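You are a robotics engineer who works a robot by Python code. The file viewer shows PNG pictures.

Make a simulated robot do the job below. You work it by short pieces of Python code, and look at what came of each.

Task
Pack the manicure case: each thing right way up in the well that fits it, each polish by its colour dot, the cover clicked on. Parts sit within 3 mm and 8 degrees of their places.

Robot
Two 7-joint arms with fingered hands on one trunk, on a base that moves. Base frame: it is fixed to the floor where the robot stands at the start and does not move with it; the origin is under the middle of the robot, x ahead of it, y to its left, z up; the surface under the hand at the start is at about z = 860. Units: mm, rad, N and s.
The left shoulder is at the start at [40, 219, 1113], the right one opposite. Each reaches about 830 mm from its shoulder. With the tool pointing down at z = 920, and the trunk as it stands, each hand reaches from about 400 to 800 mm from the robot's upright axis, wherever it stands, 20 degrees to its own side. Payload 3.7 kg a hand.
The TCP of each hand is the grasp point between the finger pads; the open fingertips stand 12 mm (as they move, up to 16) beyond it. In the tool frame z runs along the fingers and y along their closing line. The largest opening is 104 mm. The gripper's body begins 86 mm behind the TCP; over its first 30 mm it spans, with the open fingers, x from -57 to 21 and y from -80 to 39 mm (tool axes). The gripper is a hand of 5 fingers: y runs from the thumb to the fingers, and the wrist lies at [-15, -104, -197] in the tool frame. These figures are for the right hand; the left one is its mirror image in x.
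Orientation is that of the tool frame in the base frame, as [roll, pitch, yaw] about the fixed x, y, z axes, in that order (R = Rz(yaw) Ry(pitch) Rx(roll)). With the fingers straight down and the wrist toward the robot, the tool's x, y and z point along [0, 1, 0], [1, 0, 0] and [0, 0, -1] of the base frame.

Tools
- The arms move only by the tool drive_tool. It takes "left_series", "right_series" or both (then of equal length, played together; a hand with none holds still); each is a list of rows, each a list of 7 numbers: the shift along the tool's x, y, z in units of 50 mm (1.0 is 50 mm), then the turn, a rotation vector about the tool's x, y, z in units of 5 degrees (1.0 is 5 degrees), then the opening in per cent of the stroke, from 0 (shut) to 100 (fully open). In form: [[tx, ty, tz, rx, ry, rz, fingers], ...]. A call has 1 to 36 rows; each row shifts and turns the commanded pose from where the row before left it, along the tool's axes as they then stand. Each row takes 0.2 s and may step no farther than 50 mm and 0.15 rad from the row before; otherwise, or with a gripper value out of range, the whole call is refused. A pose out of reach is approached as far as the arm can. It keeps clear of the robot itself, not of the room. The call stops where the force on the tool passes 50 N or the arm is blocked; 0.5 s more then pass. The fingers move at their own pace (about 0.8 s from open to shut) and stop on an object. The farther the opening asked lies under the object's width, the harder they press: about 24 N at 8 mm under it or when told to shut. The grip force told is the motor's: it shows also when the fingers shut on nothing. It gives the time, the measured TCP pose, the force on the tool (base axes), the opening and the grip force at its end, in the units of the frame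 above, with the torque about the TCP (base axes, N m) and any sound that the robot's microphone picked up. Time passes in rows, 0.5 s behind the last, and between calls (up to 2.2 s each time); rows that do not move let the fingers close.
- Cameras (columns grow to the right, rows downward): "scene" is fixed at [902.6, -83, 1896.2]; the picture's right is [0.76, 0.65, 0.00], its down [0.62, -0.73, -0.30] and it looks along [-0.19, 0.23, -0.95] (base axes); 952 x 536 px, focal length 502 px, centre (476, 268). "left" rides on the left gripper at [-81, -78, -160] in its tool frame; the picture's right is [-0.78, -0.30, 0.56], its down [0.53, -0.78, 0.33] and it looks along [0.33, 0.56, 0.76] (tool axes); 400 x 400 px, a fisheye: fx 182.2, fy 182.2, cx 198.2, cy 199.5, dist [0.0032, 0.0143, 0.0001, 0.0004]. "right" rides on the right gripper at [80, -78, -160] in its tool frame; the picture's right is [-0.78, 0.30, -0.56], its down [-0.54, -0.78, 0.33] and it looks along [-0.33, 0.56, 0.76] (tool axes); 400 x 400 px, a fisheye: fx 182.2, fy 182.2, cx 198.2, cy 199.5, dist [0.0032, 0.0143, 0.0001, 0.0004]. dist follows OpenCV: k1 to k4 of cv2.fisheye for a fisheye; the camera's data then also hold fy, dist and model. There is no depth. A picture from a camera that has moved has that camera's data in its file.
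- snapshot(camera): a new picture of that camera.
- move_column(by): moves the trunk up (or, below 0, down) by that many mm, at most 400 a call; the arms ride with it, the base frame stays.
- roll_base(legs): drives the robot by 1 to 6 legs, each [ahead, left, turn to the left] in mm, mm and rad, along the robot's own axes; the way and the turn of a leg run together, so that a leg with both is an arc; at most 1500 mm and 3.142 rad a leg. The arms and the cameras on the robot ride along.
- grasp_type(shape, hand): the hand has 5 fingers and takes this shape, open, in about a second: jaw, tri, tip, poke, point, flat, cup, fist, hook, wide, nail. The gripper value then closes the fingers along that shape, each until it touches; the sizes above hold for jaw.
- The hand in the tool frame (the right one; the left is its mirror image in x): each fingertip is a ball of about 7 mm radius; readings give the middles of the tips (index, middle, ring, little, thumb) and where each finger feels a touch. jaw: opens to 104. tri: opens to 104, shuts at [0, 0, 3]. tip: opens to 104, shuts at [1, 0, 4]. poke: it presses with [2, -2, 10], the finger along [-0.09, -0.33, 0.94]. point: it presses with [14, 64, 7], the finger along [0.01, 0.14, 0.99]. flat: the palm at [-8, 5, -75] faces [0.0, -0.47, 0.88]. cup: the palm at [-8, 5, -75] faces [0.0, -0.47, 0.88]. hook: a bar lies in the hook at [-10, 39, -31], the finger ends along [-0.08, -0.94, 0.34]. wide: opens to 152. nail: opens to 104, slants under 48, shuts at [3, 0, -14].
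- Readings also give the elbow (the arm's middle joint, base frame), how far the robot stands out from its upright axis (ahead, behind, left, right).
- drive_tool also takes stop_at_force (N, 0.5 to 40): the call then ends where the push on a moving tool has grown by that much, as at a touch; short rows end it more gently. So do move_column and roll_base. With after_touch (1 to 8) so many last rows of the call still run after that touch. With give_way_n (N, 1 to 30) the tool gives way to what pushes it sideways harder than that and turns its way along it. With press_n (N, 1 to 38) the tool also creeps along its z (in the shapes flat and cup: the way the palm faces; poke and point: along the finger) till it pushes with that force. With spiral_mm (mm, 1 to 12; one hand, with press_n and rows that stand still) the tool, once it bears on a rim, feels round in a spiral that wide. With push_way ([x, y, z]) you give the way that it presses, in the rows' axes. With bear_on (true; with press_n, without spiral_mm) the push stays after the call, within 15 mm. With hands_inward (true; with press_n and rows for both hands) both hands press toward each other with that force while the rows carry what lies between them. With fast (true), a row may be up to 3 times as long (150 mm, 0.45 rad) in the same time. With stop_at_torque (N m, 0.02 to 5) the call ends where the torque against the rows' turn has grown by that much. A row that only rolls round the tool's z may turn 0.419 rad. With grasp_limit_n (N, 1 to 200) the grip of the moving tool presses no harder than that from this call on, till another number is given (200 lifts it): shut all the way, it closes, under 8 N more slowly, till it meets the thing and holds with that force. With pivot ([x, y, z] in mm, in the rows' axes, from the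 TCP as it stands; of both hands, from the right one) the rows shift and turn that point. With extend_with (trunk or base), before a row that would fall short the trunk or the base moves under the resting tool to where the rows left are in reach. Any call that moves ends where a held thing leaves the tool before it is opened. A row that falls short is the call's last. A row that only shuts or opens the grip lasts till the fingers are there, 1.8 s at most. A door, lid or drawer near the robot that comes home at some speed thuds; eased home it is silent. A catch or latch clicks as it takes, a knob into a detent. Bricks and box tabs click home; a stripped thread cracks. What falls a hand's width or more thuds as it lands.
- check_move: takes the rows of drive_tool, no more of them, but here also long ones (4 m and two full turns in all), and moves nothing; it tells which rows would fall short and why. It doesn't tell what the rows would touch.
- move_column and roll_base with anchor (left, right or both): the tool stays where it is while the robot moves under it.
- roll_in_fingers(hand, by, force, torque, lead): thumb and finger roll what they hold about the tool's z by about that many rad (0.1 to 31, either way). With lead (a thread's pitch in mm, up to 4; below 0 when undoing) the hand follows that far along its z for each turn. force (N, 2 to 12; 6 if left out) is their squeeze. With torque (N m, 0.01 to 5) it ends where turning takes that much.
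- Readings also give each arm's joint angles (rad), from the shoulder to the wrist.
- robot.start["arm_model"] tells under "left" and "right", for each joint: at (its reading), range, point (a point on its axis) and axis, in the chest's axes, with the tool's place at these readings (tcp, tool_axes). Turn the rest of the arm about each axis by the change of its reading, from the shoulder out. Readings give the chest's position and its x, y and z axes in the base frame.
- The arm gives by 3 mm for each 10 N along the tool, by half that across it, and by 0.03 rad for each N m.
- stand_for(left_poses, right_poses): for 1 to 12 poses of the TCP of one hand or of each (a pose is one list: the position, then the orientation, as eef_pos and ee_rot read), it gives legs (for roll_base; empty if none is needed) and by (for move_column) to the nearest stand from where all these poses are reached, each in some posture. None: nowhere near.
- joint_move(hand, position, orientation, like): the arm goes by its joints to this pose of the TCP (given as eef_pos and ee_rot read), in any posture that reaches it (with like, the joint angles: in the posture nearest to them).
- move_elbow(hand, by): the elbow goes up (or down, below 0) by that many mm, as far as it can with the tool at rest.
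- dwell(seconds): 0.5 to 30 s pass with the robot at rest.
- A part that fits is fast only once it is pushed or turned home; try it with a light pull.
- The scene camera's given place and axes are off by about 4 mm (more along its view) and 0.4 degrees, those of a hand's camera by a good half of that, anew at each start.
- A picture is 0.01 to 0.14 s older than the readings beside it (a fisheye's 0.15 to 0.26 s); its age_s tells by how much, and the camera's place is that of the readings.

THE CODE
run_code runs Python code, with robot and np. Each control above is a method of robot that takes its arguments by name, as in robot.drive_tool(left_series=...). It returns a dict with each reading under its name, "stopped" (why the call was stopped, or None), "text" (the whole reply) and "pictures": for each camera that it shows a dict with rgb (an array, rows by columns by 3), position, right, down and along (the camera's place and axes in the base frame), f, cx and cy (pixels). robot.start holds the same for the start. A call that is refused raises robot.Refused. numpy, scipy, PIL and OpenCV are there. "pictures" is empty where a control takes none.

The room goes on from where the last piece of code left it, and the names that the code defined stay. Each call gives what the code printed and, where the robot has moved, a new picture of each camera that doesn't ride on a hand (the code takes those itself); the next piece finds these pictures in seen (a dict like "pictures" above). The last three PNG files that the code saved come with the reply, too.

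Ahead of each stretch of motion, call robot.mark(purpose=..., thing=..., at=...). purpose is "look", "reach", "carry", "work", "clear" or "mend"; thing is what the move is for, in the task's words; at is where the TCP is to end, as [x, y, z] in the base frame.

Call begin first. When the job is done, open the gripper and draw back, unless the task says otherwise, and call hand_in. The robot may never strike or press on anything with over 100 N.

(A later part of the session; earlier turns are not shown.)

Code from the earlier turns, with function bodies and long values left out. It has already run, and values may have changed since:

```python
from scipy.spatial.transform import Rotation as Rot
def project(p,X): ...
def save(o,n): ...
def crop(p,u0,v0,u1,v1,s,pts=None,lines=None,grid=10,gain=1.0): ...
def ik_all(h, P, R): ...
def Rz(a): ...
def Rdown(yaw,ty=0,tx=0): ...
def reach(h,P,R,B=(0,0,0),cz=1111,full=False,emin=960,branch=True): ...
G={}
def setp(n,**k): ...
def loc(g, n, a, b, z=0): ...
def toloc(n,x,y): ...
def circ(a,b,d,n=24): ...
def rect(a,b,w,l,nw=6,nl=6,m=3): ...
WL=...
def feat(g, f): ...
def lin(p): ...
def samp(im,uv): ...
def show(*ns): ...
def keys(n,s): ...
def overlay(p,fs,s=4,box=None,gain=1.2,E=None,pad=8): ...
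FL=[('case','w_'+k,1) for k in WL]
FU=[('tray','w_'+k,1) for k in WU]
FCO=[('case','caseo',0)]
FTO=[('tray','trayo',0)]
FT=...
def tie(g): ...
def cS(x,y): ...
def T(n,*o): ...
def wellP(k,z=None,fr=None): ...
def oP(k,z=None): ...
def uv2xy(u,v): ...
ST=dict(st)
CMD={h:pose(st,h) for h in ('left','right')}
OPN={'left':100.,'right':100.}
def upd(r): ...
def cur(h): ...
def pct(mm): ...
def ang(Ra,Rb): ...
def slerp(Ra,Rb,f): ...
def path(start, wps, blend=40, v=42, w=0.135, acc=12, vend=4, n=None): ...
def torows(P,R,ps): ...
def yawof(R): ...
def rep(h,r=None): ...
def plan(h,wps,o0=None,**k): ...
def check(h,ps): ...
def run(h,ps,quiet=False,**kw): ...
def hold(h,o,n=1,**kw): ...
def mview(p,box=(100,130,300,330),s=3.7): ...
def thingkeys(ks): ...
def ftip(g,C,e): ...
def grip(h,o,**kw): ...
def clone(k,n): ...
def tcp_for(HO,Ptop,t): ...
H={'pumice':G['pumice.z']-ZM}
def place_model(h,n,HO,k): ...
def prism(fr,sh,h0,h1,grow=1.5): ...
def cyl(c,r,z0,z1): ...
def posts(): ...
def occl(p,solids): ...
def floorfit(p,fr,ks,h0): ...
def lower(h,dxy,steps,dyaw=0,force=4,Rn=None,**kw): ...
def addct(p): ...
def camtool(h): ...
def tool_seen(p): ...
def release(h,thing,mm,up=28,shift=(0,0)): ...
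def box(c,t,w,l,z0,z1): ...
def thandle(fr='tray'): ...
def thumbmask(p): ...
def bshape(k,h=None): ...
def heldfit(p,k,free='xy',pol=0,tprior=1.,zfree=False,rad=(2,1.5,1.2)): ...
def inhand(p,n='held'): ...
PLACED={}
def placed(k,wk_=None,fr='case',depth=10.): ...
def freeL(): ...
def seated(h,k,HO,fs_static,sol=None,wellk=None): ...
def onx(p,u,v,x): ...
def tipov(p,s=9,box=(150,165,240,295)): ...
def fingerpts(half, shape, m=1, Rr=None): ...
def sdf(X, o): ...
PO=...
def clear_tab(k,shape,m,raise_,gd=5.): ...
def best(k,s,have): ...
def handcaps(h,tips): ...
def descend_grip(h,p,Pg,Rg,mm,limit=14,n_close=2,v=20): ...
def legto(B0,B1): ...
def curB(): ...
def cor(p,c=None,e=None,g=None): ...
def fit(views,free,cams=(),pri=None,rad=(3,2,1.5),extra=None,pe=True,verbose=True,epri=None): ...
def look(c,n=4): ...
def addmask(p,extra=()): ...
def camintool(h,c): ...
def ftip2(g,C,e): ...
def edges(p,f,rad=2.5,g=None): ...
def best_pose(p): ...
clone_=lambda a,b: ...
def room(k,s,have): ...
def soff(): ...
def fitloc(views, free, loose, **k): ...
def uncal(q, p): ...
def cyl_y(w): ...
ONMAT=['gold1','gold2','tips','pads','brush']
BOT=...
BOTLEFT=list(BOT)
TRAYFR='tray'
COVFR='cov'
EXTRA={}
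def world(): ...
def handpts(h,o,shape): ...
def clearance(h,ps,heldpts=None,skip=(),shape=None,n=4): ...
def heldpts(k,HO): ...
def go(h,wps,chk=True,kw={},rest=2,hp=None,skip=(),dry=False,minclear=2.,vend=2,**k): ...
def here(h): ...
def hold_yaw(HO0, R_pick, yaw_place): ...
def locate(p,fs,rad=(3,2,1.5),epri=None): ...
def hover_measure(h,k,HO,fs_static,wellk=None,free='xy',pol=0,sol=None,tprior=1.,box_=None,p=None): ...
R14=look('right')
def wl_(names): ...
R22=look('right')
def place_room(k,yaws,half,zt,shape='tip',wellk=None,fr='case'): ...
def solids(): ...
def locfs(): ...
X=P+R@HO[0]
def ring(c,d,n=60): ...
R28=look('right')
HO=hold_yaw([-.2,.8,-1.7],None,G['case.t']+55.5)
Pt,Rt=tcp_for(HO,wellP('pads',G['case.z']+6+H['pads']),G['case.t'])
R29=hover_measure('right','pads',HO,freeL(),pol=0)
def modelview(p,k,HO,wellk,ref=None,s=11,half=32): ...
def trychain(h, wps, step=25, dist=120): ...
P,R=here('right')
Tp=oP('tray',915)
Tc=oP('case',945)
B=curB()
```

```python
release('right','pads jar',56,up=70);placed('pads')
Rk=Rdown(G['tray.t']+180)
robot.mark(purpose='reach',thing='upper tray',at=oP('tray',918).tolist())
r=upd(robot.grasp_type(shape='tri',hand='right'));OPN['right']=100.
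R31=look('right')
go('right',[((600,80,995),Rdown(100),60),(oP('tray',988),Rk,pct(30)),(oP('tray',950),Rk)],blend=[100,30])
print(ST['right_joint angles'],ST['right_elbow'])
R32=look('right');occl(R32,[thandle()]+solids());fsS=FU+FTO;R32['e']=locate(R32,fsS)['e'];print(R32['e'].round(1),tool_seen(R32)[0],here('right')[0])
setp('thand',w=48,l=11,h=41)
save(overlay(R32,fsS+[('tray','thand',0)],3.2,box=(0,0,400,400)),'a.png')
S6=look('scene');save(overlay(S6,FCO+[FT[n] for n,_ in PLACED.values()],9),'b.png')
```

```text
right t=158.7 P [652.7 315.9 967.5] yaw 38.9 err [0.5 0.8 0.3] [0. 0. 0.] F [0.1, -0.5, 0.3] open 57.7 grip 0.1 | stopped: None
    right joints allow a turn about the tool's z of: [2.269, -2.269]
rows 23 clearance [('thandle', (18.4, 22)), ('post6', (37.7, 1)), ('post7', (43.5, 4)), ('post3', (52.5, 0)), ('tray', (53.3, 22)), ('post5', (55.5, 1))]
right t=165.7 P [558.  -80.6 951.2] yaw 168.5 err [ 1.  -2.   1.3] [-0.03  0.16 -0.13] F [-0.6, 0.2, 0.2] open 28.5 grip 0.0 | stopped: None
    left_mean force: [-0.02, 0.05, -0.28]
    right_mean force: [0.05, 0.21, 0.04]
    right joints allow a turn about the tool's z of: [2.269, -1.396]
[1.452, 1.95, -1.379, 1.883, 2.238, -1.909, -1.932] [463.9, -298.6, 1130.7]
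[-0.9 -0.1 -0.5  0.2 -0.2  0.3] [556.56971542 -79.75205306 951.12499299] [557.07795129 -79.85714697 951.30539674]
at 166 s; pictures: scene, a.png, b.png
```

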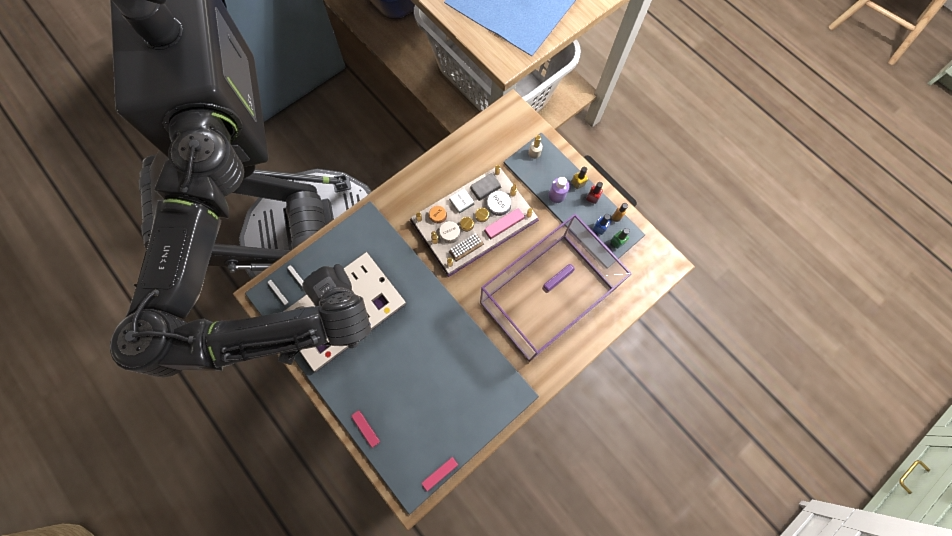

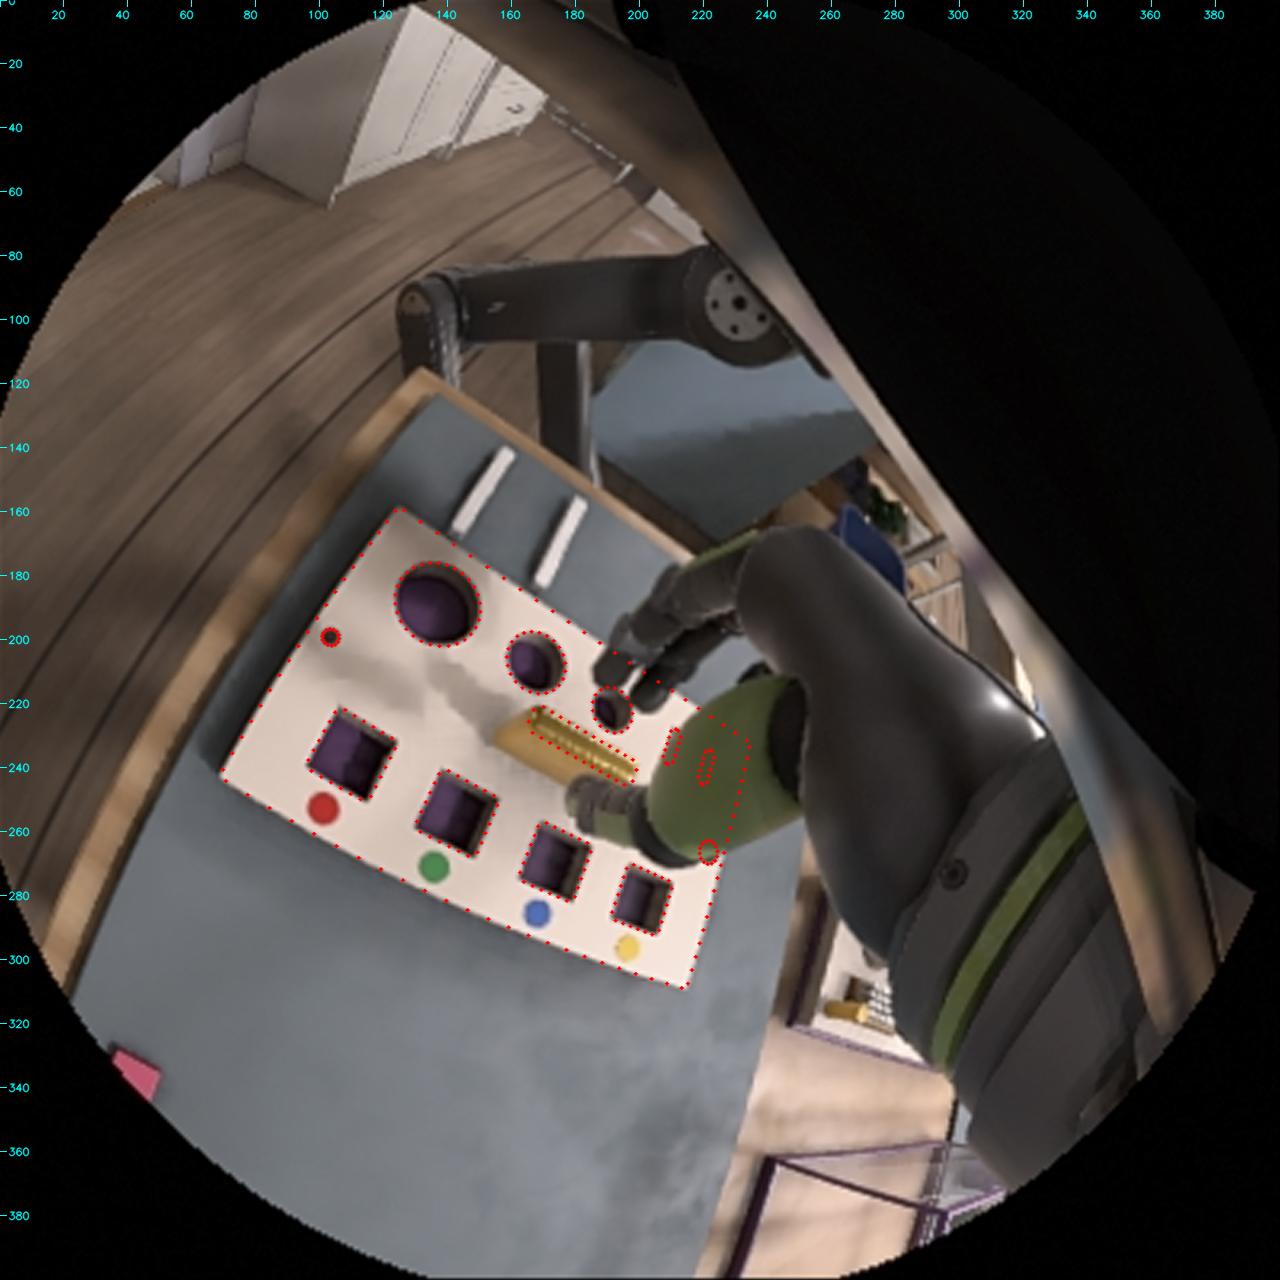

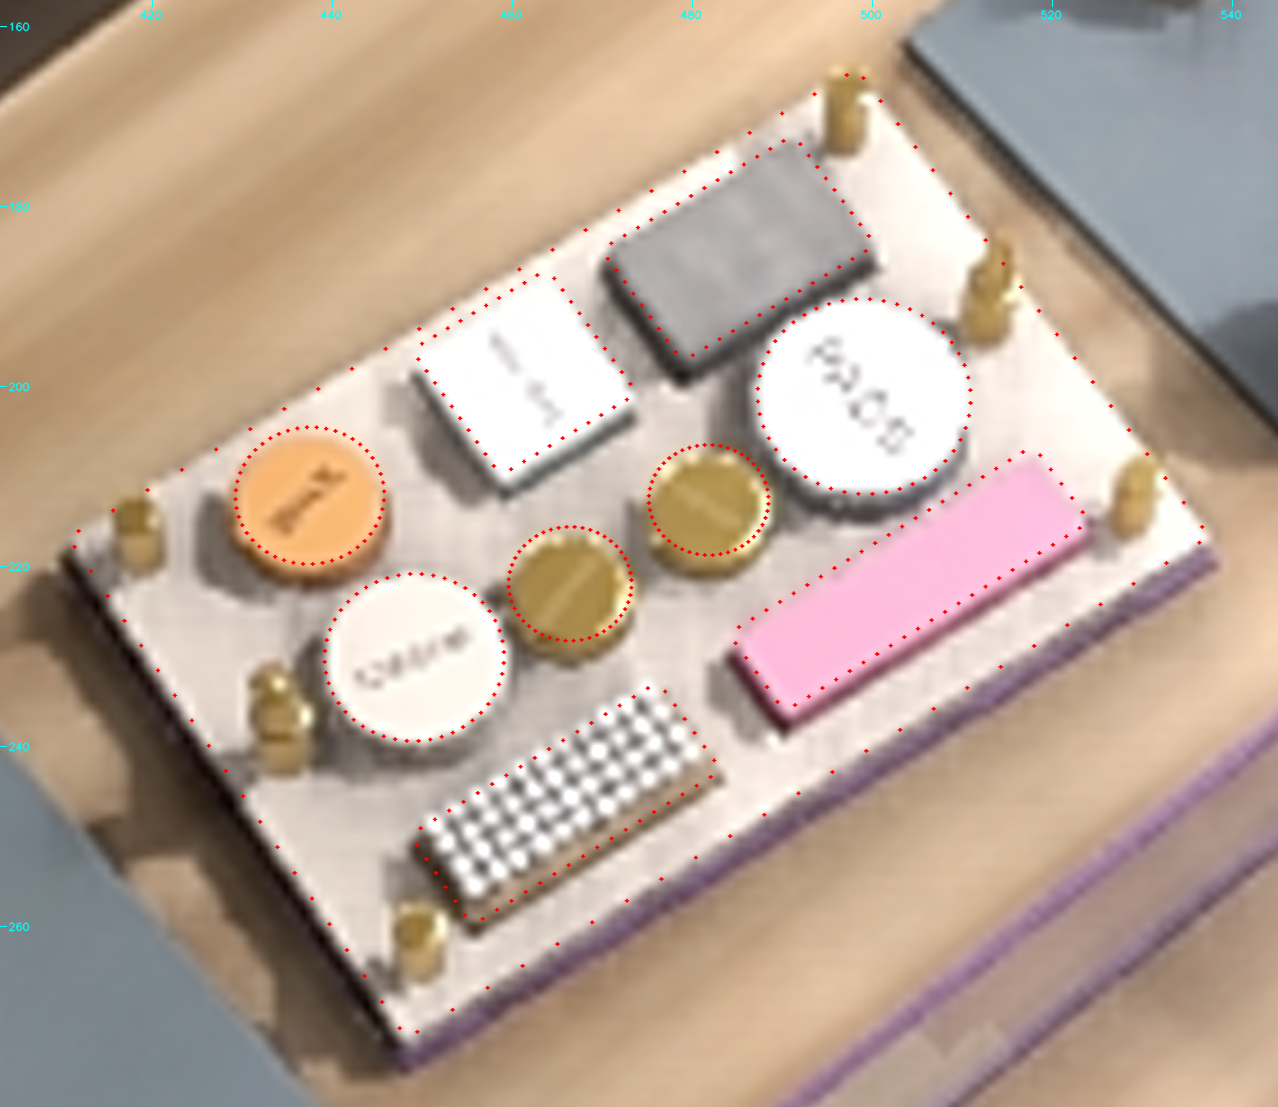

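```python
occl(R31,posts());R31['e']=locate(R31,FCO)['e'];print(R31['e'].round(1))
for k,(n,w) in PLACED.items():
    f=(n,'s_'+k,0,{'cream':0,'tips':0,'pads':0,'buffer':(0,1,.3),'gold1':(0,.3,1),'gold2':(0,.3,1),'pumice':0,'wax':(0,.3,1)}.get(k,0))
    if k=='brush': continue
    vs=[(R31,[f]),(S6,[f])]+([(R22,[f])] if k not in('gold2','pads') else [])+([(R14,[f])] if k in('cream','wax','buffer','tips') else [])
    vs=[(dict(p,mask2=p.get('mask',np.zeros(p['rgb'].shape[:2],np.uint8))),fs) for p,fs in vs]
    fitloc(vs,keys(n,'xyz')+([n+'.t'] if 's_'+k+'.l' in G else []),[],rad=(1.5,1.2),verbose=False)
    print(k,'off',(oP(n)-wellP(w))[:2].round(1),'depth %.1f'%(G['case.z']-G[n+'.z']+H[k]),'yaw %.1f'%(G[n+'.t']-G['case.t']))
save(overlay(R31,FCO+[FT[n] for n,_ in PLACED.values()],6),'a.png')
```

```text
[-0.1  0.6 -1.1  1.  -0.3  0.5]
pumice off [-0.   1.7] depth 10.7 yaw -0.2
cream off [-0.5  0.8] depth 11.6 yaw 0.0
buffer off [ 0.2 -0.5] depth 10.5 yaw -0.7
wax off [-0.2 -2.3] depth 9.8 yaw -0.0
tips off [ 0.6 -0.3] depth 13.0 yaw 0.4
gold1 off [-0.3 -0.4] depth 6.8 yaw 0.0
gold2 off [ 1.  -1.2] depth 14.4 yaw 0.0
pads off [-0.6  0.2] depth 12.0 yaw 0.0
at 166 s; pictures: a.png
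```

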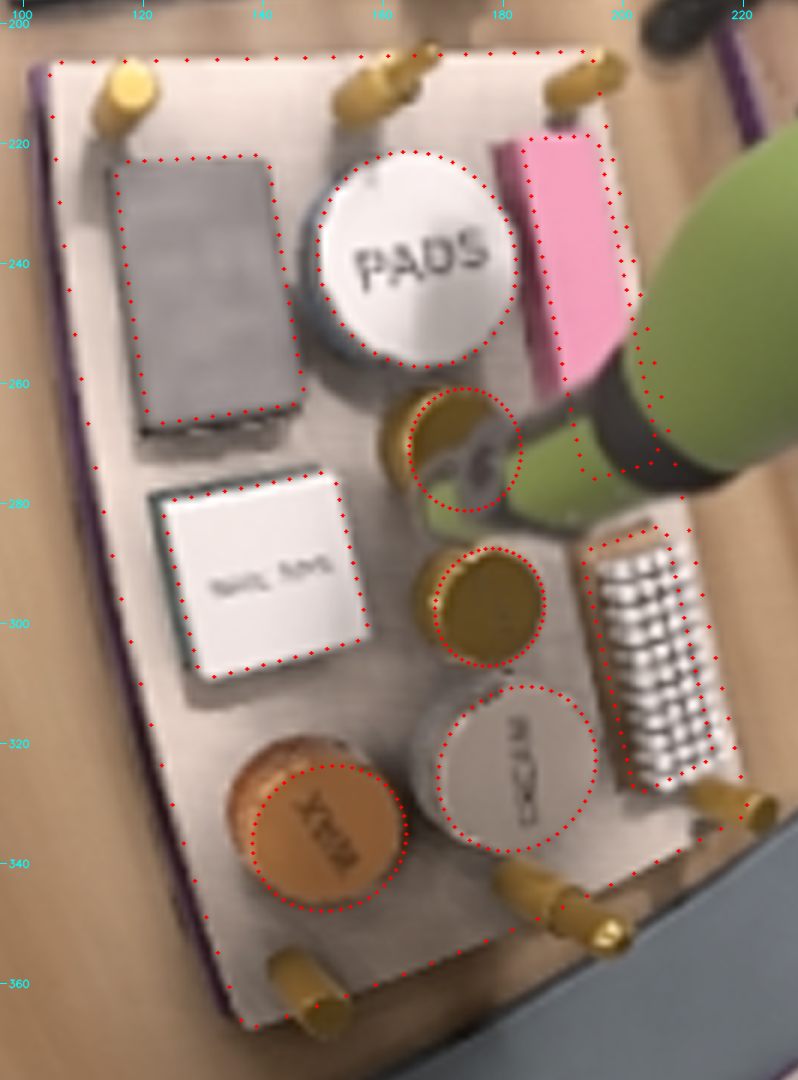

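```python
import inspect
S=look('scene');save(crop(cor(S),250,20,800,420,2.4,gain=1.2,grid=50),'a.png')
save(overlay(R32,FU+FTO,4,box=(40,40,360,360),gain=1.3),'b.png')
show('tray','case');print(FU,FTO,FL,FCO);print(PO);print(here('right'),OPN, ST['right_joint_angles'] if 'right_joint_angles' in ST else list(ST.keys()))
print(PLACED, ONMAT, BOTLEFT, TRAYFR, COVFR, EXTRA, BOT)
print({k:round(v,1) for k,v in G.items() if k.startswith(('w_','o_','t_','h_'))})
```

```text
tray x=556.1(0.1) y=-77.9(0.1) z=885.7(0.2) t=-11.3(0.0)
case x=631.3(0.2) y=257.6(0.1) z=880.3(0.2) t=-16.4(0.1)
[('tray', 'w_yellow', 1), ('tray', 'w_blue', 1), ('tray', 'w_green', 1), ('tray', 'w_red', 1), ('tray', 'w_oil', 1), ('tray', 'w_base', 1), ('tray', 'w_remover', 1), ('tray', 'w_slot1', 1), ('tray', 'w_slot2', 1), ('tray', 'w_big', 1), ('tray', 'w_small', 1)] [('tray', 'trayo', 0)] [('case', 'w_buffer', 1), ('case', 'w_brush', 1), ('case', 'w_pads', 1), ('case', 'w_gold1', 1), ('case', 'w_gold2', 1), ('case', 'w_cream', 1), ('case', 'w_pumice', 1), ('case', 'w_tips', 1), ('case', 'w_wax', 1)] [('case', 'caseo', 0)]
[(-61.5, -102.5, 25, 0, 10, None), (61.5, -102.5, 25, 0, 10, None), (-61.5, 102.5, 25, 0, 10, None), (61.5, 102.5, 25, 0, 10, None), (0, -102, 25, 0, 12, None), (0, 102, 25, 0, 12, None), (0, 102, 46, 0, 6, None), (0, -102, 46, 0, 10.5, None)]
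(array([557.07795129, -79.85714697, 951.30539674]), array([[-1.98868841e-01, -9.80022285e-01, -2.73973356e-03],
       [-9.80025604e-01,  1.98870812e-01, -4.64424943e-04],
       [ 9.99999833e-04,  2.59264939e-03, -9.99996139e-01]])) {'left': 31.73076923076923, 'right': 28.846153846153847} ['stopped', 'text', 'clock', 'left_eef_pos', 'left_ee_rot', 'left_wrist_force', 'left_moment', 'left_opening', 'left_gripper_force', 'left_shape', 'left_fingertips', 'left_joint angles', 'left_elbow', 'right_eef_pos', 'right_ee_rot', 'right_wrist_force', 'right_moment', 'right_opening', 'right_gripper_force', 'right_shape', 'right_fingertips', 'right_joint angles', 'right_elbow', 'trunk travel left (down, up)', 'robot x, y, heading', 'stands out', 'chest position', 'chest axes', 'pictures', 'arm_model', "left joints allow a turn about the tool's z of", 'left_mean force', 'left_touch', 'right_mean force', "right joints allow a turn about the tool's z of", 'right_touch', 'stopped in row 5 (right hand)', 'stopped in row 7 (right hand)']
{'pumice': ('pumiceP', 'pumice'), 'cream': ('creamP', 'cream'), 'buffer': ('bufferP', 'buffer'), 'wax': ('waxP', 'wax'), 'tips': ('tipsP', 'tips'), 'gold1': ('gold1P', 'gold1'), 'brush': ('brushP', 'brush'), 'gold2': ('gold2P', 'gold2'), 'pads': ('padsP', 'pads')} [] ['green', 'blue', 'oil', 'remover', 'base', 'red', 'yellow'] tray cov {'bristles': (663.8376102860389, 191.74692728634676, 900.5597537602429, -16.36452192025806, 66, 24)} {'green': (904.5, 418.5, 934, 26), 'blue': (856, 418.5, 934, 26), 'oil': (869, 464.5, 933, 21), 'remover': (736, 421, 941, 38), 'base': (631, 473, 936, 28), 'red': (799.5, 471, 934, 26), 'yellow': (753, 479, 934, 26)}
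{'w_buffer.a': np.float64(44.6), 'w_buffer.b': np.float64(49.9), 'w_buffer.w': np.float64(91.1), 'w_buffer.l': np.float64(26.2), 'w_brush.a': np.float64(-54.0), 'w_brush.b': np.float64(49.8), 'w_brush.w': np.float64(73.2), 'w_brush.l': np.float64(29.5), 'w_pads.a': np.float64(61.7), 'w_pads.b': np.float64(5.1), 'w_pads.w': np.float64(52.7), 'w_gold1.a': np.float64(15.8), 'w_gold1.b': np.float64(6.0), 'w_gold1.w': np.float64(31.1), 'w_gold2.a': np.float64(-23.9), 'w_gold2.b': np.float64(5.9), 'w_gold2.w': np.float64(31.1), 'w_cream.a': np.float64(-65.9), 'w_cream.b': np.float64(2.9), 'w_cream.w': np.float64(45.2), 'w_pumice.a': np.float64(59.6), 'w_pumice.b': np.float64(-45.9), 'w_pumice.w': np.float64(61.2), 'w_pumice.l': np.float64(39.3), 'w_tips.a': np.float64(-3.2), 'w_tips.b': np.float64(-45.9), 'w_tips.w': np.float64(41.5), 'w_tips.l': np.float64(41.5), 'w_wax.a': np.float64(-63.9), 'w_wax.b': np.float64(-47.0), 'w_wax.w': np.float64(38.2), 'w_yellow.a': np.float64(72.3), 'w_yellow.b': np.float64(35.9), 'w_yellow.w': np.float64(27.5), 'w_yellow.l': np.float64(27.5), 'w_blue.a': np.float64(24.5), 'w_blue.b': np.float64(36.0), 'w_blue.w': np.float64(27.5), 'w_blue.l': np.float64(27.5), 'w_green.a': np.float64(-23.4), 'w_green.b': np.float64(35.9), 'w_green.w': np.float64(27.5), 'w_green.l': np.float64(27.5), 'w_red.a': np.float64(-71.3), 'w_red.b': np.float64(35.9), 'w_red.w': np.float64(27.5), 'w_red.l': np.float64(27.5), 'w_oil.a': np.float64(24.4), 'w_oil.b': np.float64(-42.0), 'w_oil.w': np.float64(22.5), 'w_base.a': np.float64(-19.6), 'w_base.b': np.float64(-42.0), 'w_base.w': np.float64(29.5), 'w_remover.a': np.float64(-71.4), 'w_remover.b': np.float64(-40.0), 'w_remover.w': np.float64(39.2), 'w_slot1.a': np.float64(86.2), 'w_slot1.b': np.float64(-41.9), 'w_slot1.w':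 np.float64(6.5), 'w_slot1.l': np.float64(19.7), 'w_slot2.a': np.float64(62.3), 'w_slot2.b': np.float64(-41.9), 'w_slot2.w': np.float64(6.6), 'w_slot2.l': np.float64(19.6), 'w_big.a': np.float64(102.2), 'w_big.b': np.float64(0.0), 'w_big.w': np.float64(12.1), 'w_small.a': np.float64(-102.2), 'w_small.b': np.float64(-0.0), 'w_small.w': np.float64(7.0)}
at 166 s; pictures: a.png, b.png
```

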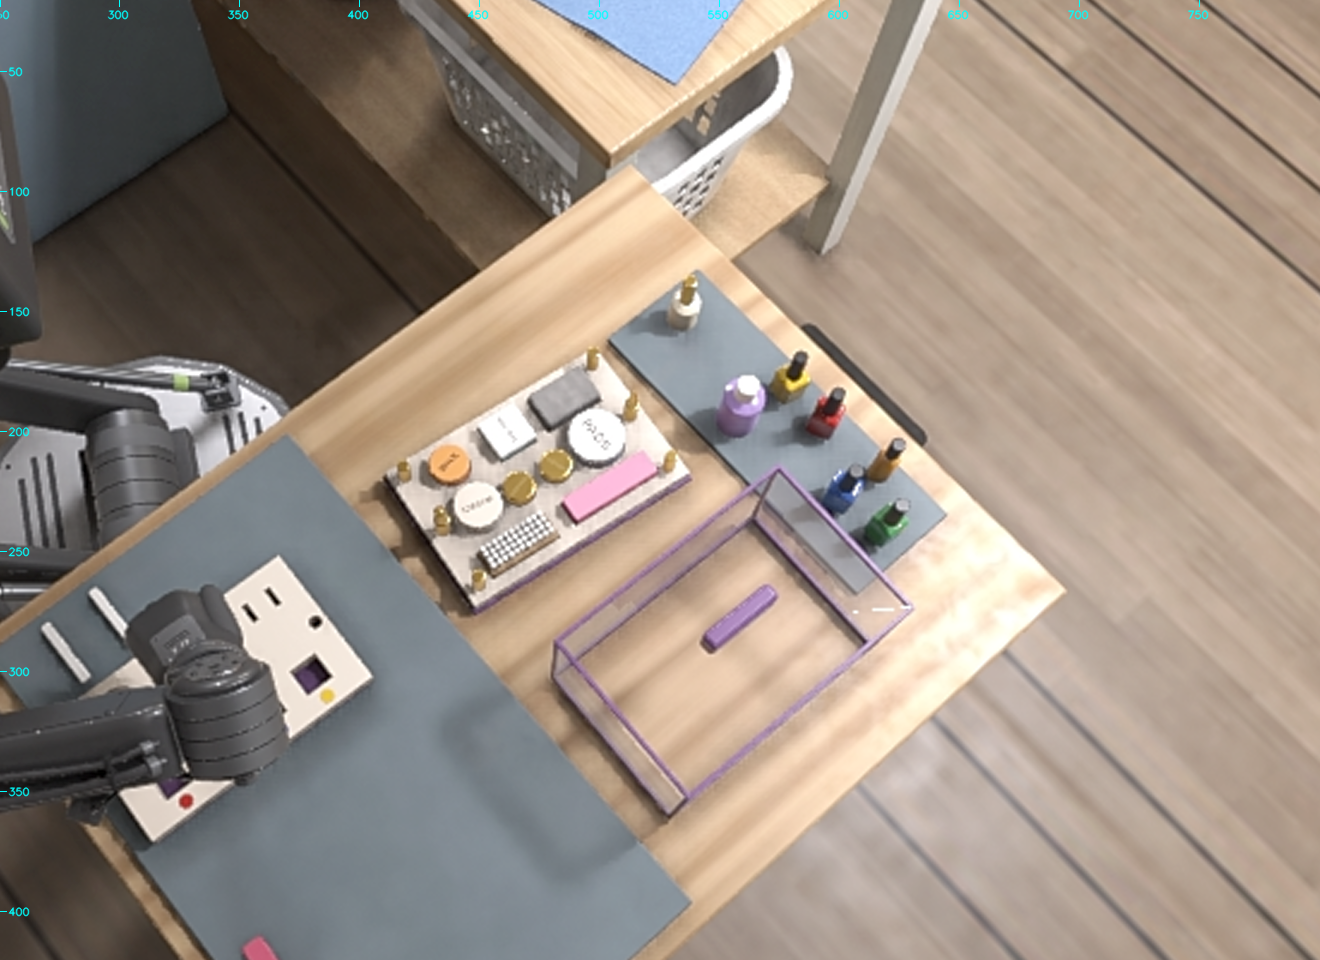

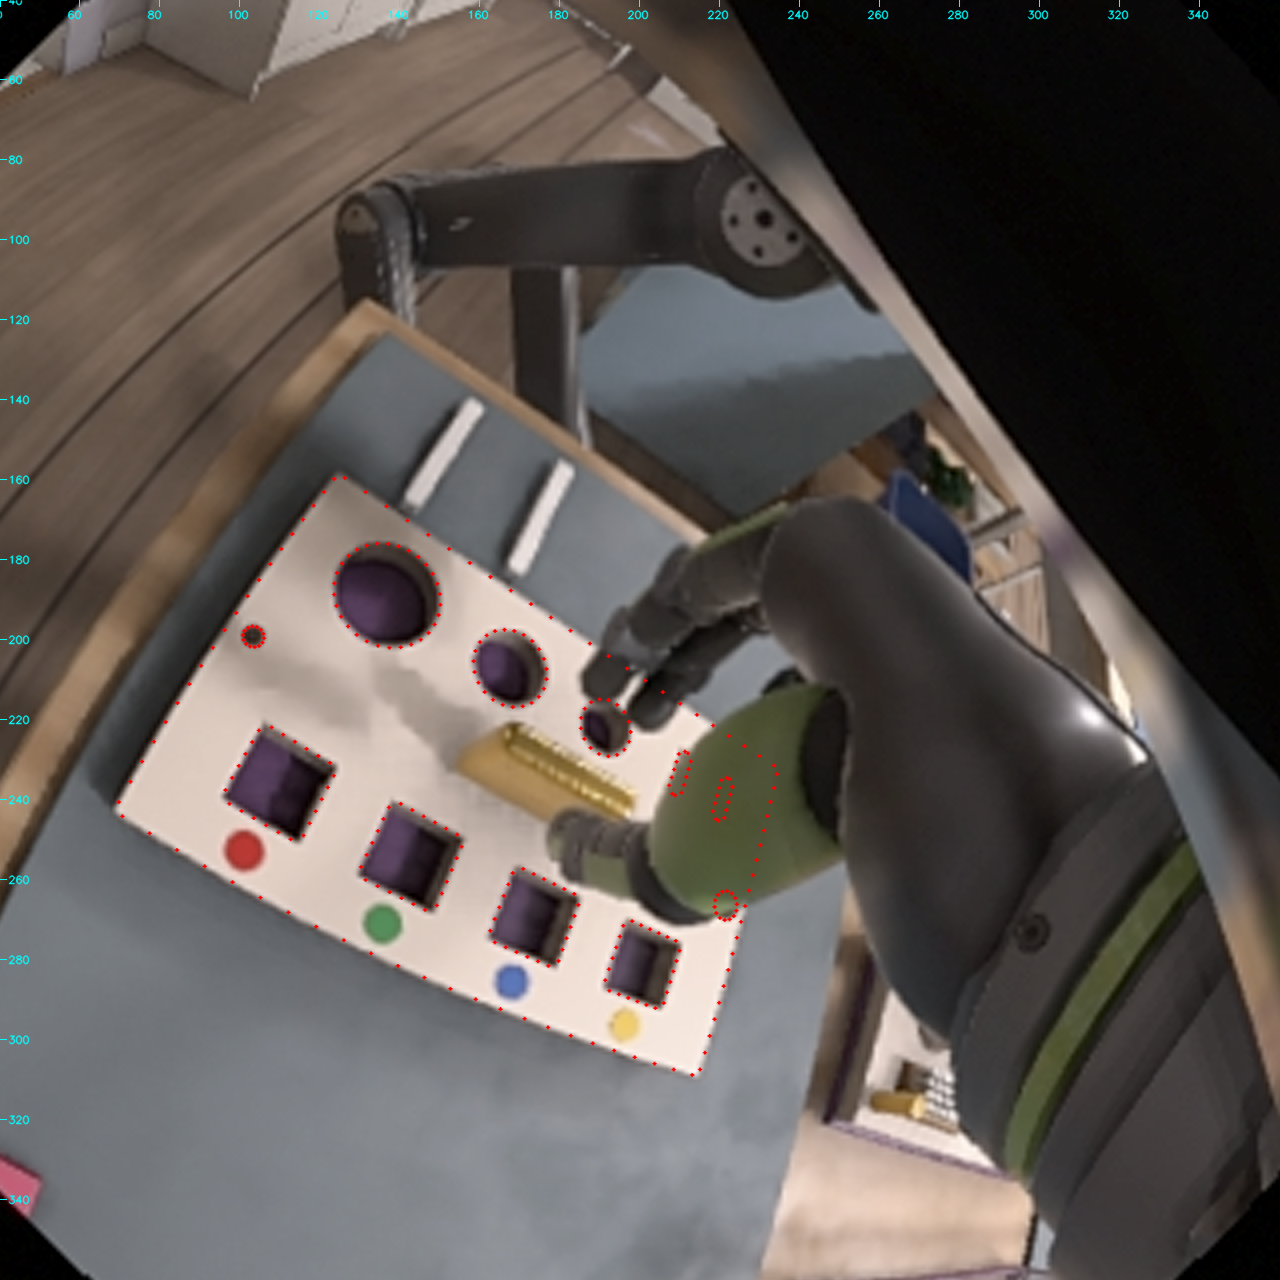

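```python
Rk=Rdown(G['tray.t']+180)
Pg=np.r_[oP('tray')[:2],917.]-Rk@np.array([-1.5,-0.3,0])
print(Pg,best_pose(R32)[0])
robot.mark(purpose='reach',thing='upper tray',at=Pg.tolist())
r=descend_grip('right',R32,Pg,Rk,0,limit=24,n_close=3)
R33=look('right');R33['e']=locate(R33,FU+FTO)['e']
print(R33['e'].round(1),tool_seen(R33)[0].round(1),here('right')[0].round(1))
HOt=inhand(R33,'tray');print(HOt[0].round(2),Rot.from_matrix(HOt[1]).as_euler('xyz',degrees=True))
save(overlay(R33,FU+FTO,4,box=(40,80,320,360),gain=1.3),'a.png')
```

```text
[555.51058203 -79.26331571 917.        ] [556.65750549 -79.8055895  951.20284674]
right t=168.7 P [556.7 -79.  914.6] yaw 168.5 err [-0.2  1.1 -2.4] [-0.02  0.11 -0.16] F [0.1, -0.3, 0.8] open 4.6 grip 23.6 | stopped: None
    left_mean force: [-0.09, 0.0, -0.07]
    right_mean force: [-0.53, 0.33, 0.12]
    right_touch: [[8.4, 5.2, 3.9], [-10.1, 6.1, 4.3], -, -, [-0.3, -5.8, 2.6]]
    right joints allow a turn about the tool's z of: [1.92, -1.396]
   tips [[8.4, 9.9, 4.6], [-10.3, 9.6, 4.0], [-25.0, -6.9, -63.0], [-36.3, -7.0, -67.1], [-0.2, -11.5, 2.7]]
[-2.1  1.3  4.   1.2 -1.1  1.5] [554.8 -77.1 916.1] [555.8 -78.3 914.7]
[ 0.46 -1.54 30.4 ] [-1.79994644e+02  1.61970611e-01 -9.05014478e+01]
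at 169 s; pictures: scene, a.png
```

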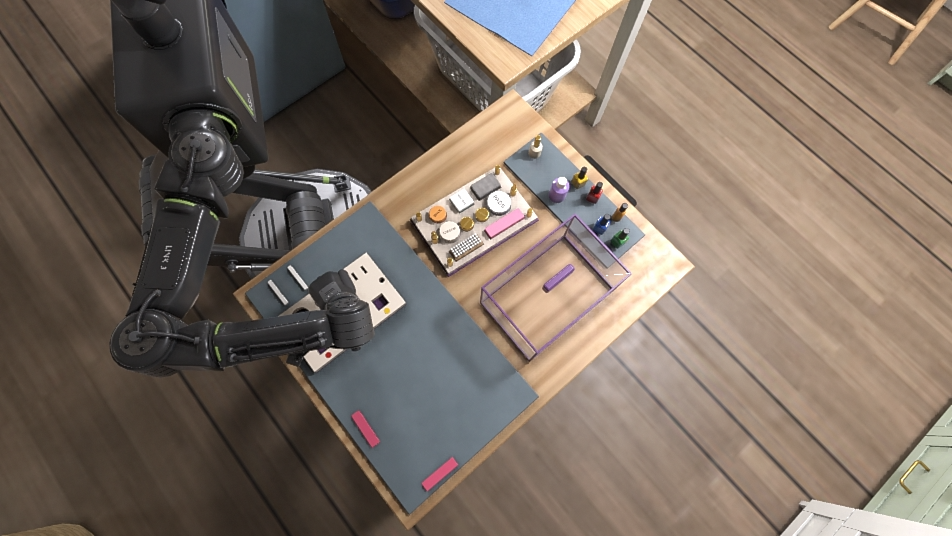

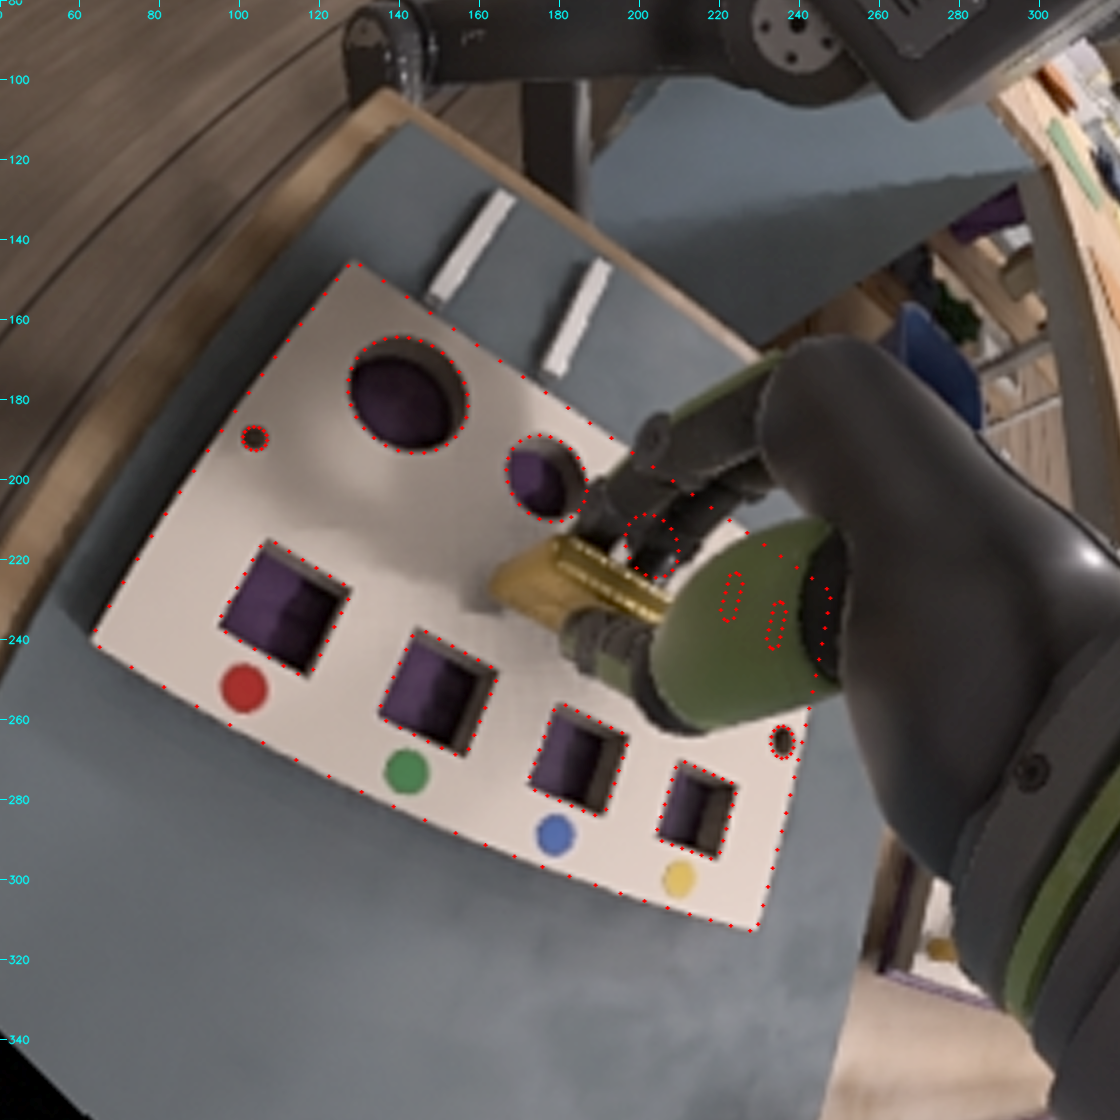

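```python
G['s_tray.w']=224.;G['s_tray.l']=140.;H['tray']=18.
print({k:G[k] for k in G if k.startswith(('trayo','caseo'))})
hpT=heldpts('tray',HOt)
tT=G['case.t']+180
Ph,Rh=tcp_for(HOt,np.r_[oP('case')[:2],G['case.z']+46+8+18],tT);print(Ph,yawof(Rh))
P0,R0=here('right')
wT=[(P0+[0,0,45],R0),([566,-45,1003],Rdown(150)),([590,60,1008],Rdown(88)),([613,172,1008],Rdown(22)),(np.r_[Ph[:2],1004],Rh),(Ph,Rh)]
ps=go('right',wT,hp=hpT,skip=('tray','thandle'),dry=True,blend=[25,50,50,50,15],w=.14)
```

```text
{'caseo.a': 0.0, 'caseo.b': 0.0, 'caseo.w': np.float64(232.1576933990318), 'caseo.l': np.float64(152.36626175864666), 'trayo.a': np.float64(0.44348752996060703), 'trayo.b': np.float64(0.006291599264452084), 'trayo.w': np.float64(223.60637392025856), 'trayo.l': np.float64(140.01865137598753)}
[632.53249871 256.70940259 982.66487751] -16.86598686486327
rows 30 clearance [('held-post7', (9.6, 27)), ('held-post6', (11.0, 27)), ('held-post0', (29.3, 29)), ('held-post1', (29.3, 29)), ('held-post2', (29.3, 29)), ('held-post3', (29.3, 29))]
at 169 s; pictures: scene
```

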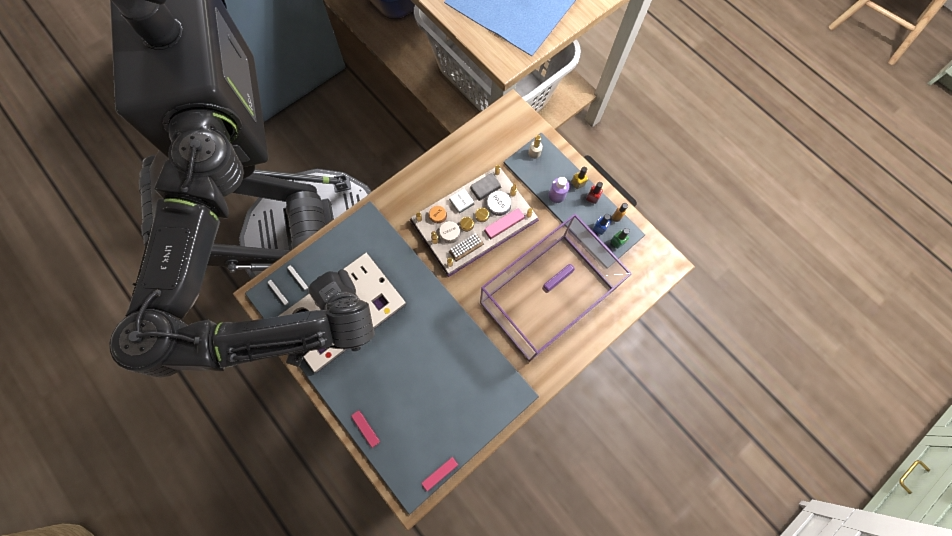

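```python
Ph2=Ph+[0,0,6]
wT[-1]=(Ph2,Rh)
robot.mark(purpose='carry',thing='upper tray',at=(Ph-[0,0,29]).round(1).tolist())
r=go('right',wT,hp=hpT,skip=('tray','thandle'),blend=[25,50,50,50,12],w=.14)
print(ST['right_moment'],ST['right_fingertips'],ST['right_joint angles'])
R34=look('right');S34=look('scene')
P,R=tool_seen(R34);X=P+R@HOt[0];Ro=R@HOt[1];clone('tray','tray0');setp('tray',x=X[0],y=X[1],z=X[2],t=np.degrees(np.arctan2(Ro[1,0],Ro[0,0])));show('tray')
save(overlay(R34,FU+FTO+FCO,4,box=(40,80,330,380),gain=1.3),'a.png')
save(overlay(S34,FU+FTO+FCO,7,box=(390,140,570,300),gain=1.2),'b.png')
```

```text
rows 30 clearance [('held-post7', (15.0, 29)), ('held-post6', (15.9, 27)), ('held-cover', (32.8, 16)), ('held-post0', (35.2, 27)), ('held-post1', (35.2, 27)), ('held-post2', (35.2, 27))]
right t=175.4 P [631.  257.1 990.9] yaw -16.4 err [-2.5  1.1  2.3] [-0.05 -0.33  0.43] F [0.2, 0.0, -2.3] open 4.8 grip 24.0 | stopped: None
    left_mean force: [0.15, 0.04, 0.0]
    right_mean force: [0.03, -0.21, -2.15]
    right_touch: [[6.8, 6.4, 3.4], [-11.8, 6.0, 4.1], -, -, [-2.2, -5.8, 3.8]]
    right joints allow a turn about the tool's z of: [1.396, -4.363]
[0.03, -0.04, -0.01] [[7.6, 9.9, 3.8], [-10.8, 10.2, 3.7], [-24.5, -3.6, -65.2], [-37.2, -6.4, -71.2], [-1.5, -11.4, 3.2]] [1.801, 0.902, -1.627, 1.812, 1.148, -1.981, 1.995]
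Traceback (most recent call last):
  File "code91", line 7, in <module>
    P,R=tool_seen(R34);X=P+R@HOt[0];Ro=R@HOt[1];clone('tray','tray0');setp('tray',x=X[0],y=X[1],z=X[2],t=np.degrees(np.arctan2(Ro[1,0],Ro[0,0])));show('tray')
                                                ~~~~~^^^^^^^^^^^^^^^^
  File "code21", line 5, in clone
    FT[n]=(n,)+FT[k][1:]
               ~~^^^
KeyError: 'tray'
at 175 s; pictures: scene
```

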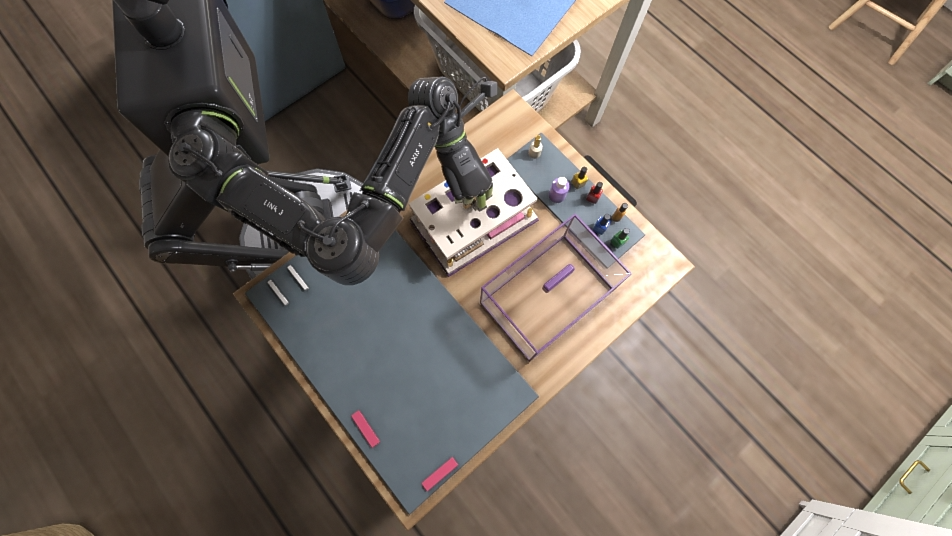

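```python
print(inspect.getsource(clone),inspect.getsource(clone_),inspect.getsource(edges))
P,R=tool_seen(R34);X=P+R@HOt[0];Ro=R@HOt[1];setp('tray',x=X[0],y=X[1],z=X[2],t=np.degrees(np.arctan2(Ro[1,0],Ro[0,0])));show('tray')
save(overlay(R34,FU+FTO+FCO,4,box=(40,80,330,380),gain=1.3),'a.png')
save(overlay(S34,FU+FTO+FCO,7,box=(390,140,570,300),gain=1.2),'b.png')
```

```text
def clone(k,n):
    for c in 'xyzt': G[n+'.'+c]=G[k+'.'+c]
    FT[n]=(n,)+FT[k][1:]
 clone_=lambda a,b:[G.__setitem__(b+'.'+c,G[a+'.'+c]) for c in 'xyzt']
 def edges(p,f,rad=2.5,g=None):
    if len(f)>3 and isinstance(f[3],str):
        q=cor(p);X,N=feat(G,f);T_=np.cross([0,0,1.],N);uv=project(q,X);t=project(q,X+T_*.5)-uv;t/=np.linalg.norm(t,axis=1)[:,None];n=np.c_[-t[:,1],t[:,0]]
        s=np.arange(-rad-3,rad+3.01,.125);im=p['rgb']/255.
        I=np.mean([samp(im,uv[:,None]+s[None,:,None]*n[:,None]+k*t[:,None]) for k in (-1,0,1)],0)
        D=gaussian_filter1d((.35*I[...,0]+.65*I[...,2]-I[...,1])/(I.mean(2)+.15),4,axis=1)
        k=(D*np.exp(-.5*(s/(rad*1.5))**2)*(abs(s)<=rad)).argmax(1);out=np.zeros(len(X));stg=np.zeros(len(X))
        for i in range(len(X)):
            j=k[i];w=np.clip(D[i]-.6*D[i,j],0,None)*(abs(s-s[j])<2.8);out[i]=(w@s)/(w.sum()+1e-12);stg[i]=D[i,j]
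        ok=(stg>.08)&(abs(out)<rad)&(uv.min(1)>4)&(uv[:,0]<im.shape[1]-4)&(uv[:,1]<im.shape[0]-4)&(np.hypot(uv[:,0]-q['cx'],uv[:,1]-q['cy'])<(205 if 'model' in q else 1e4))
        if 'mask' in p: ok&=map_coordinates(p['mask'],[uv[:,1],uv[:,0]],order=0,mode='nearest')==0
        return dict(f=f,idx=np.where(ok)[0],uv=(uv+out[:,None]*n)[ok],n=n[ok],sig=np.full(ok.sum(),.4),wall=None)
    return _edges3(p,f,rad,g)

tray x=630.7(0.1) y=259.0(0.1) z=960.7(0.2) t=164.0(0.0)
at 175 s; pictures: a.png, b.png
```

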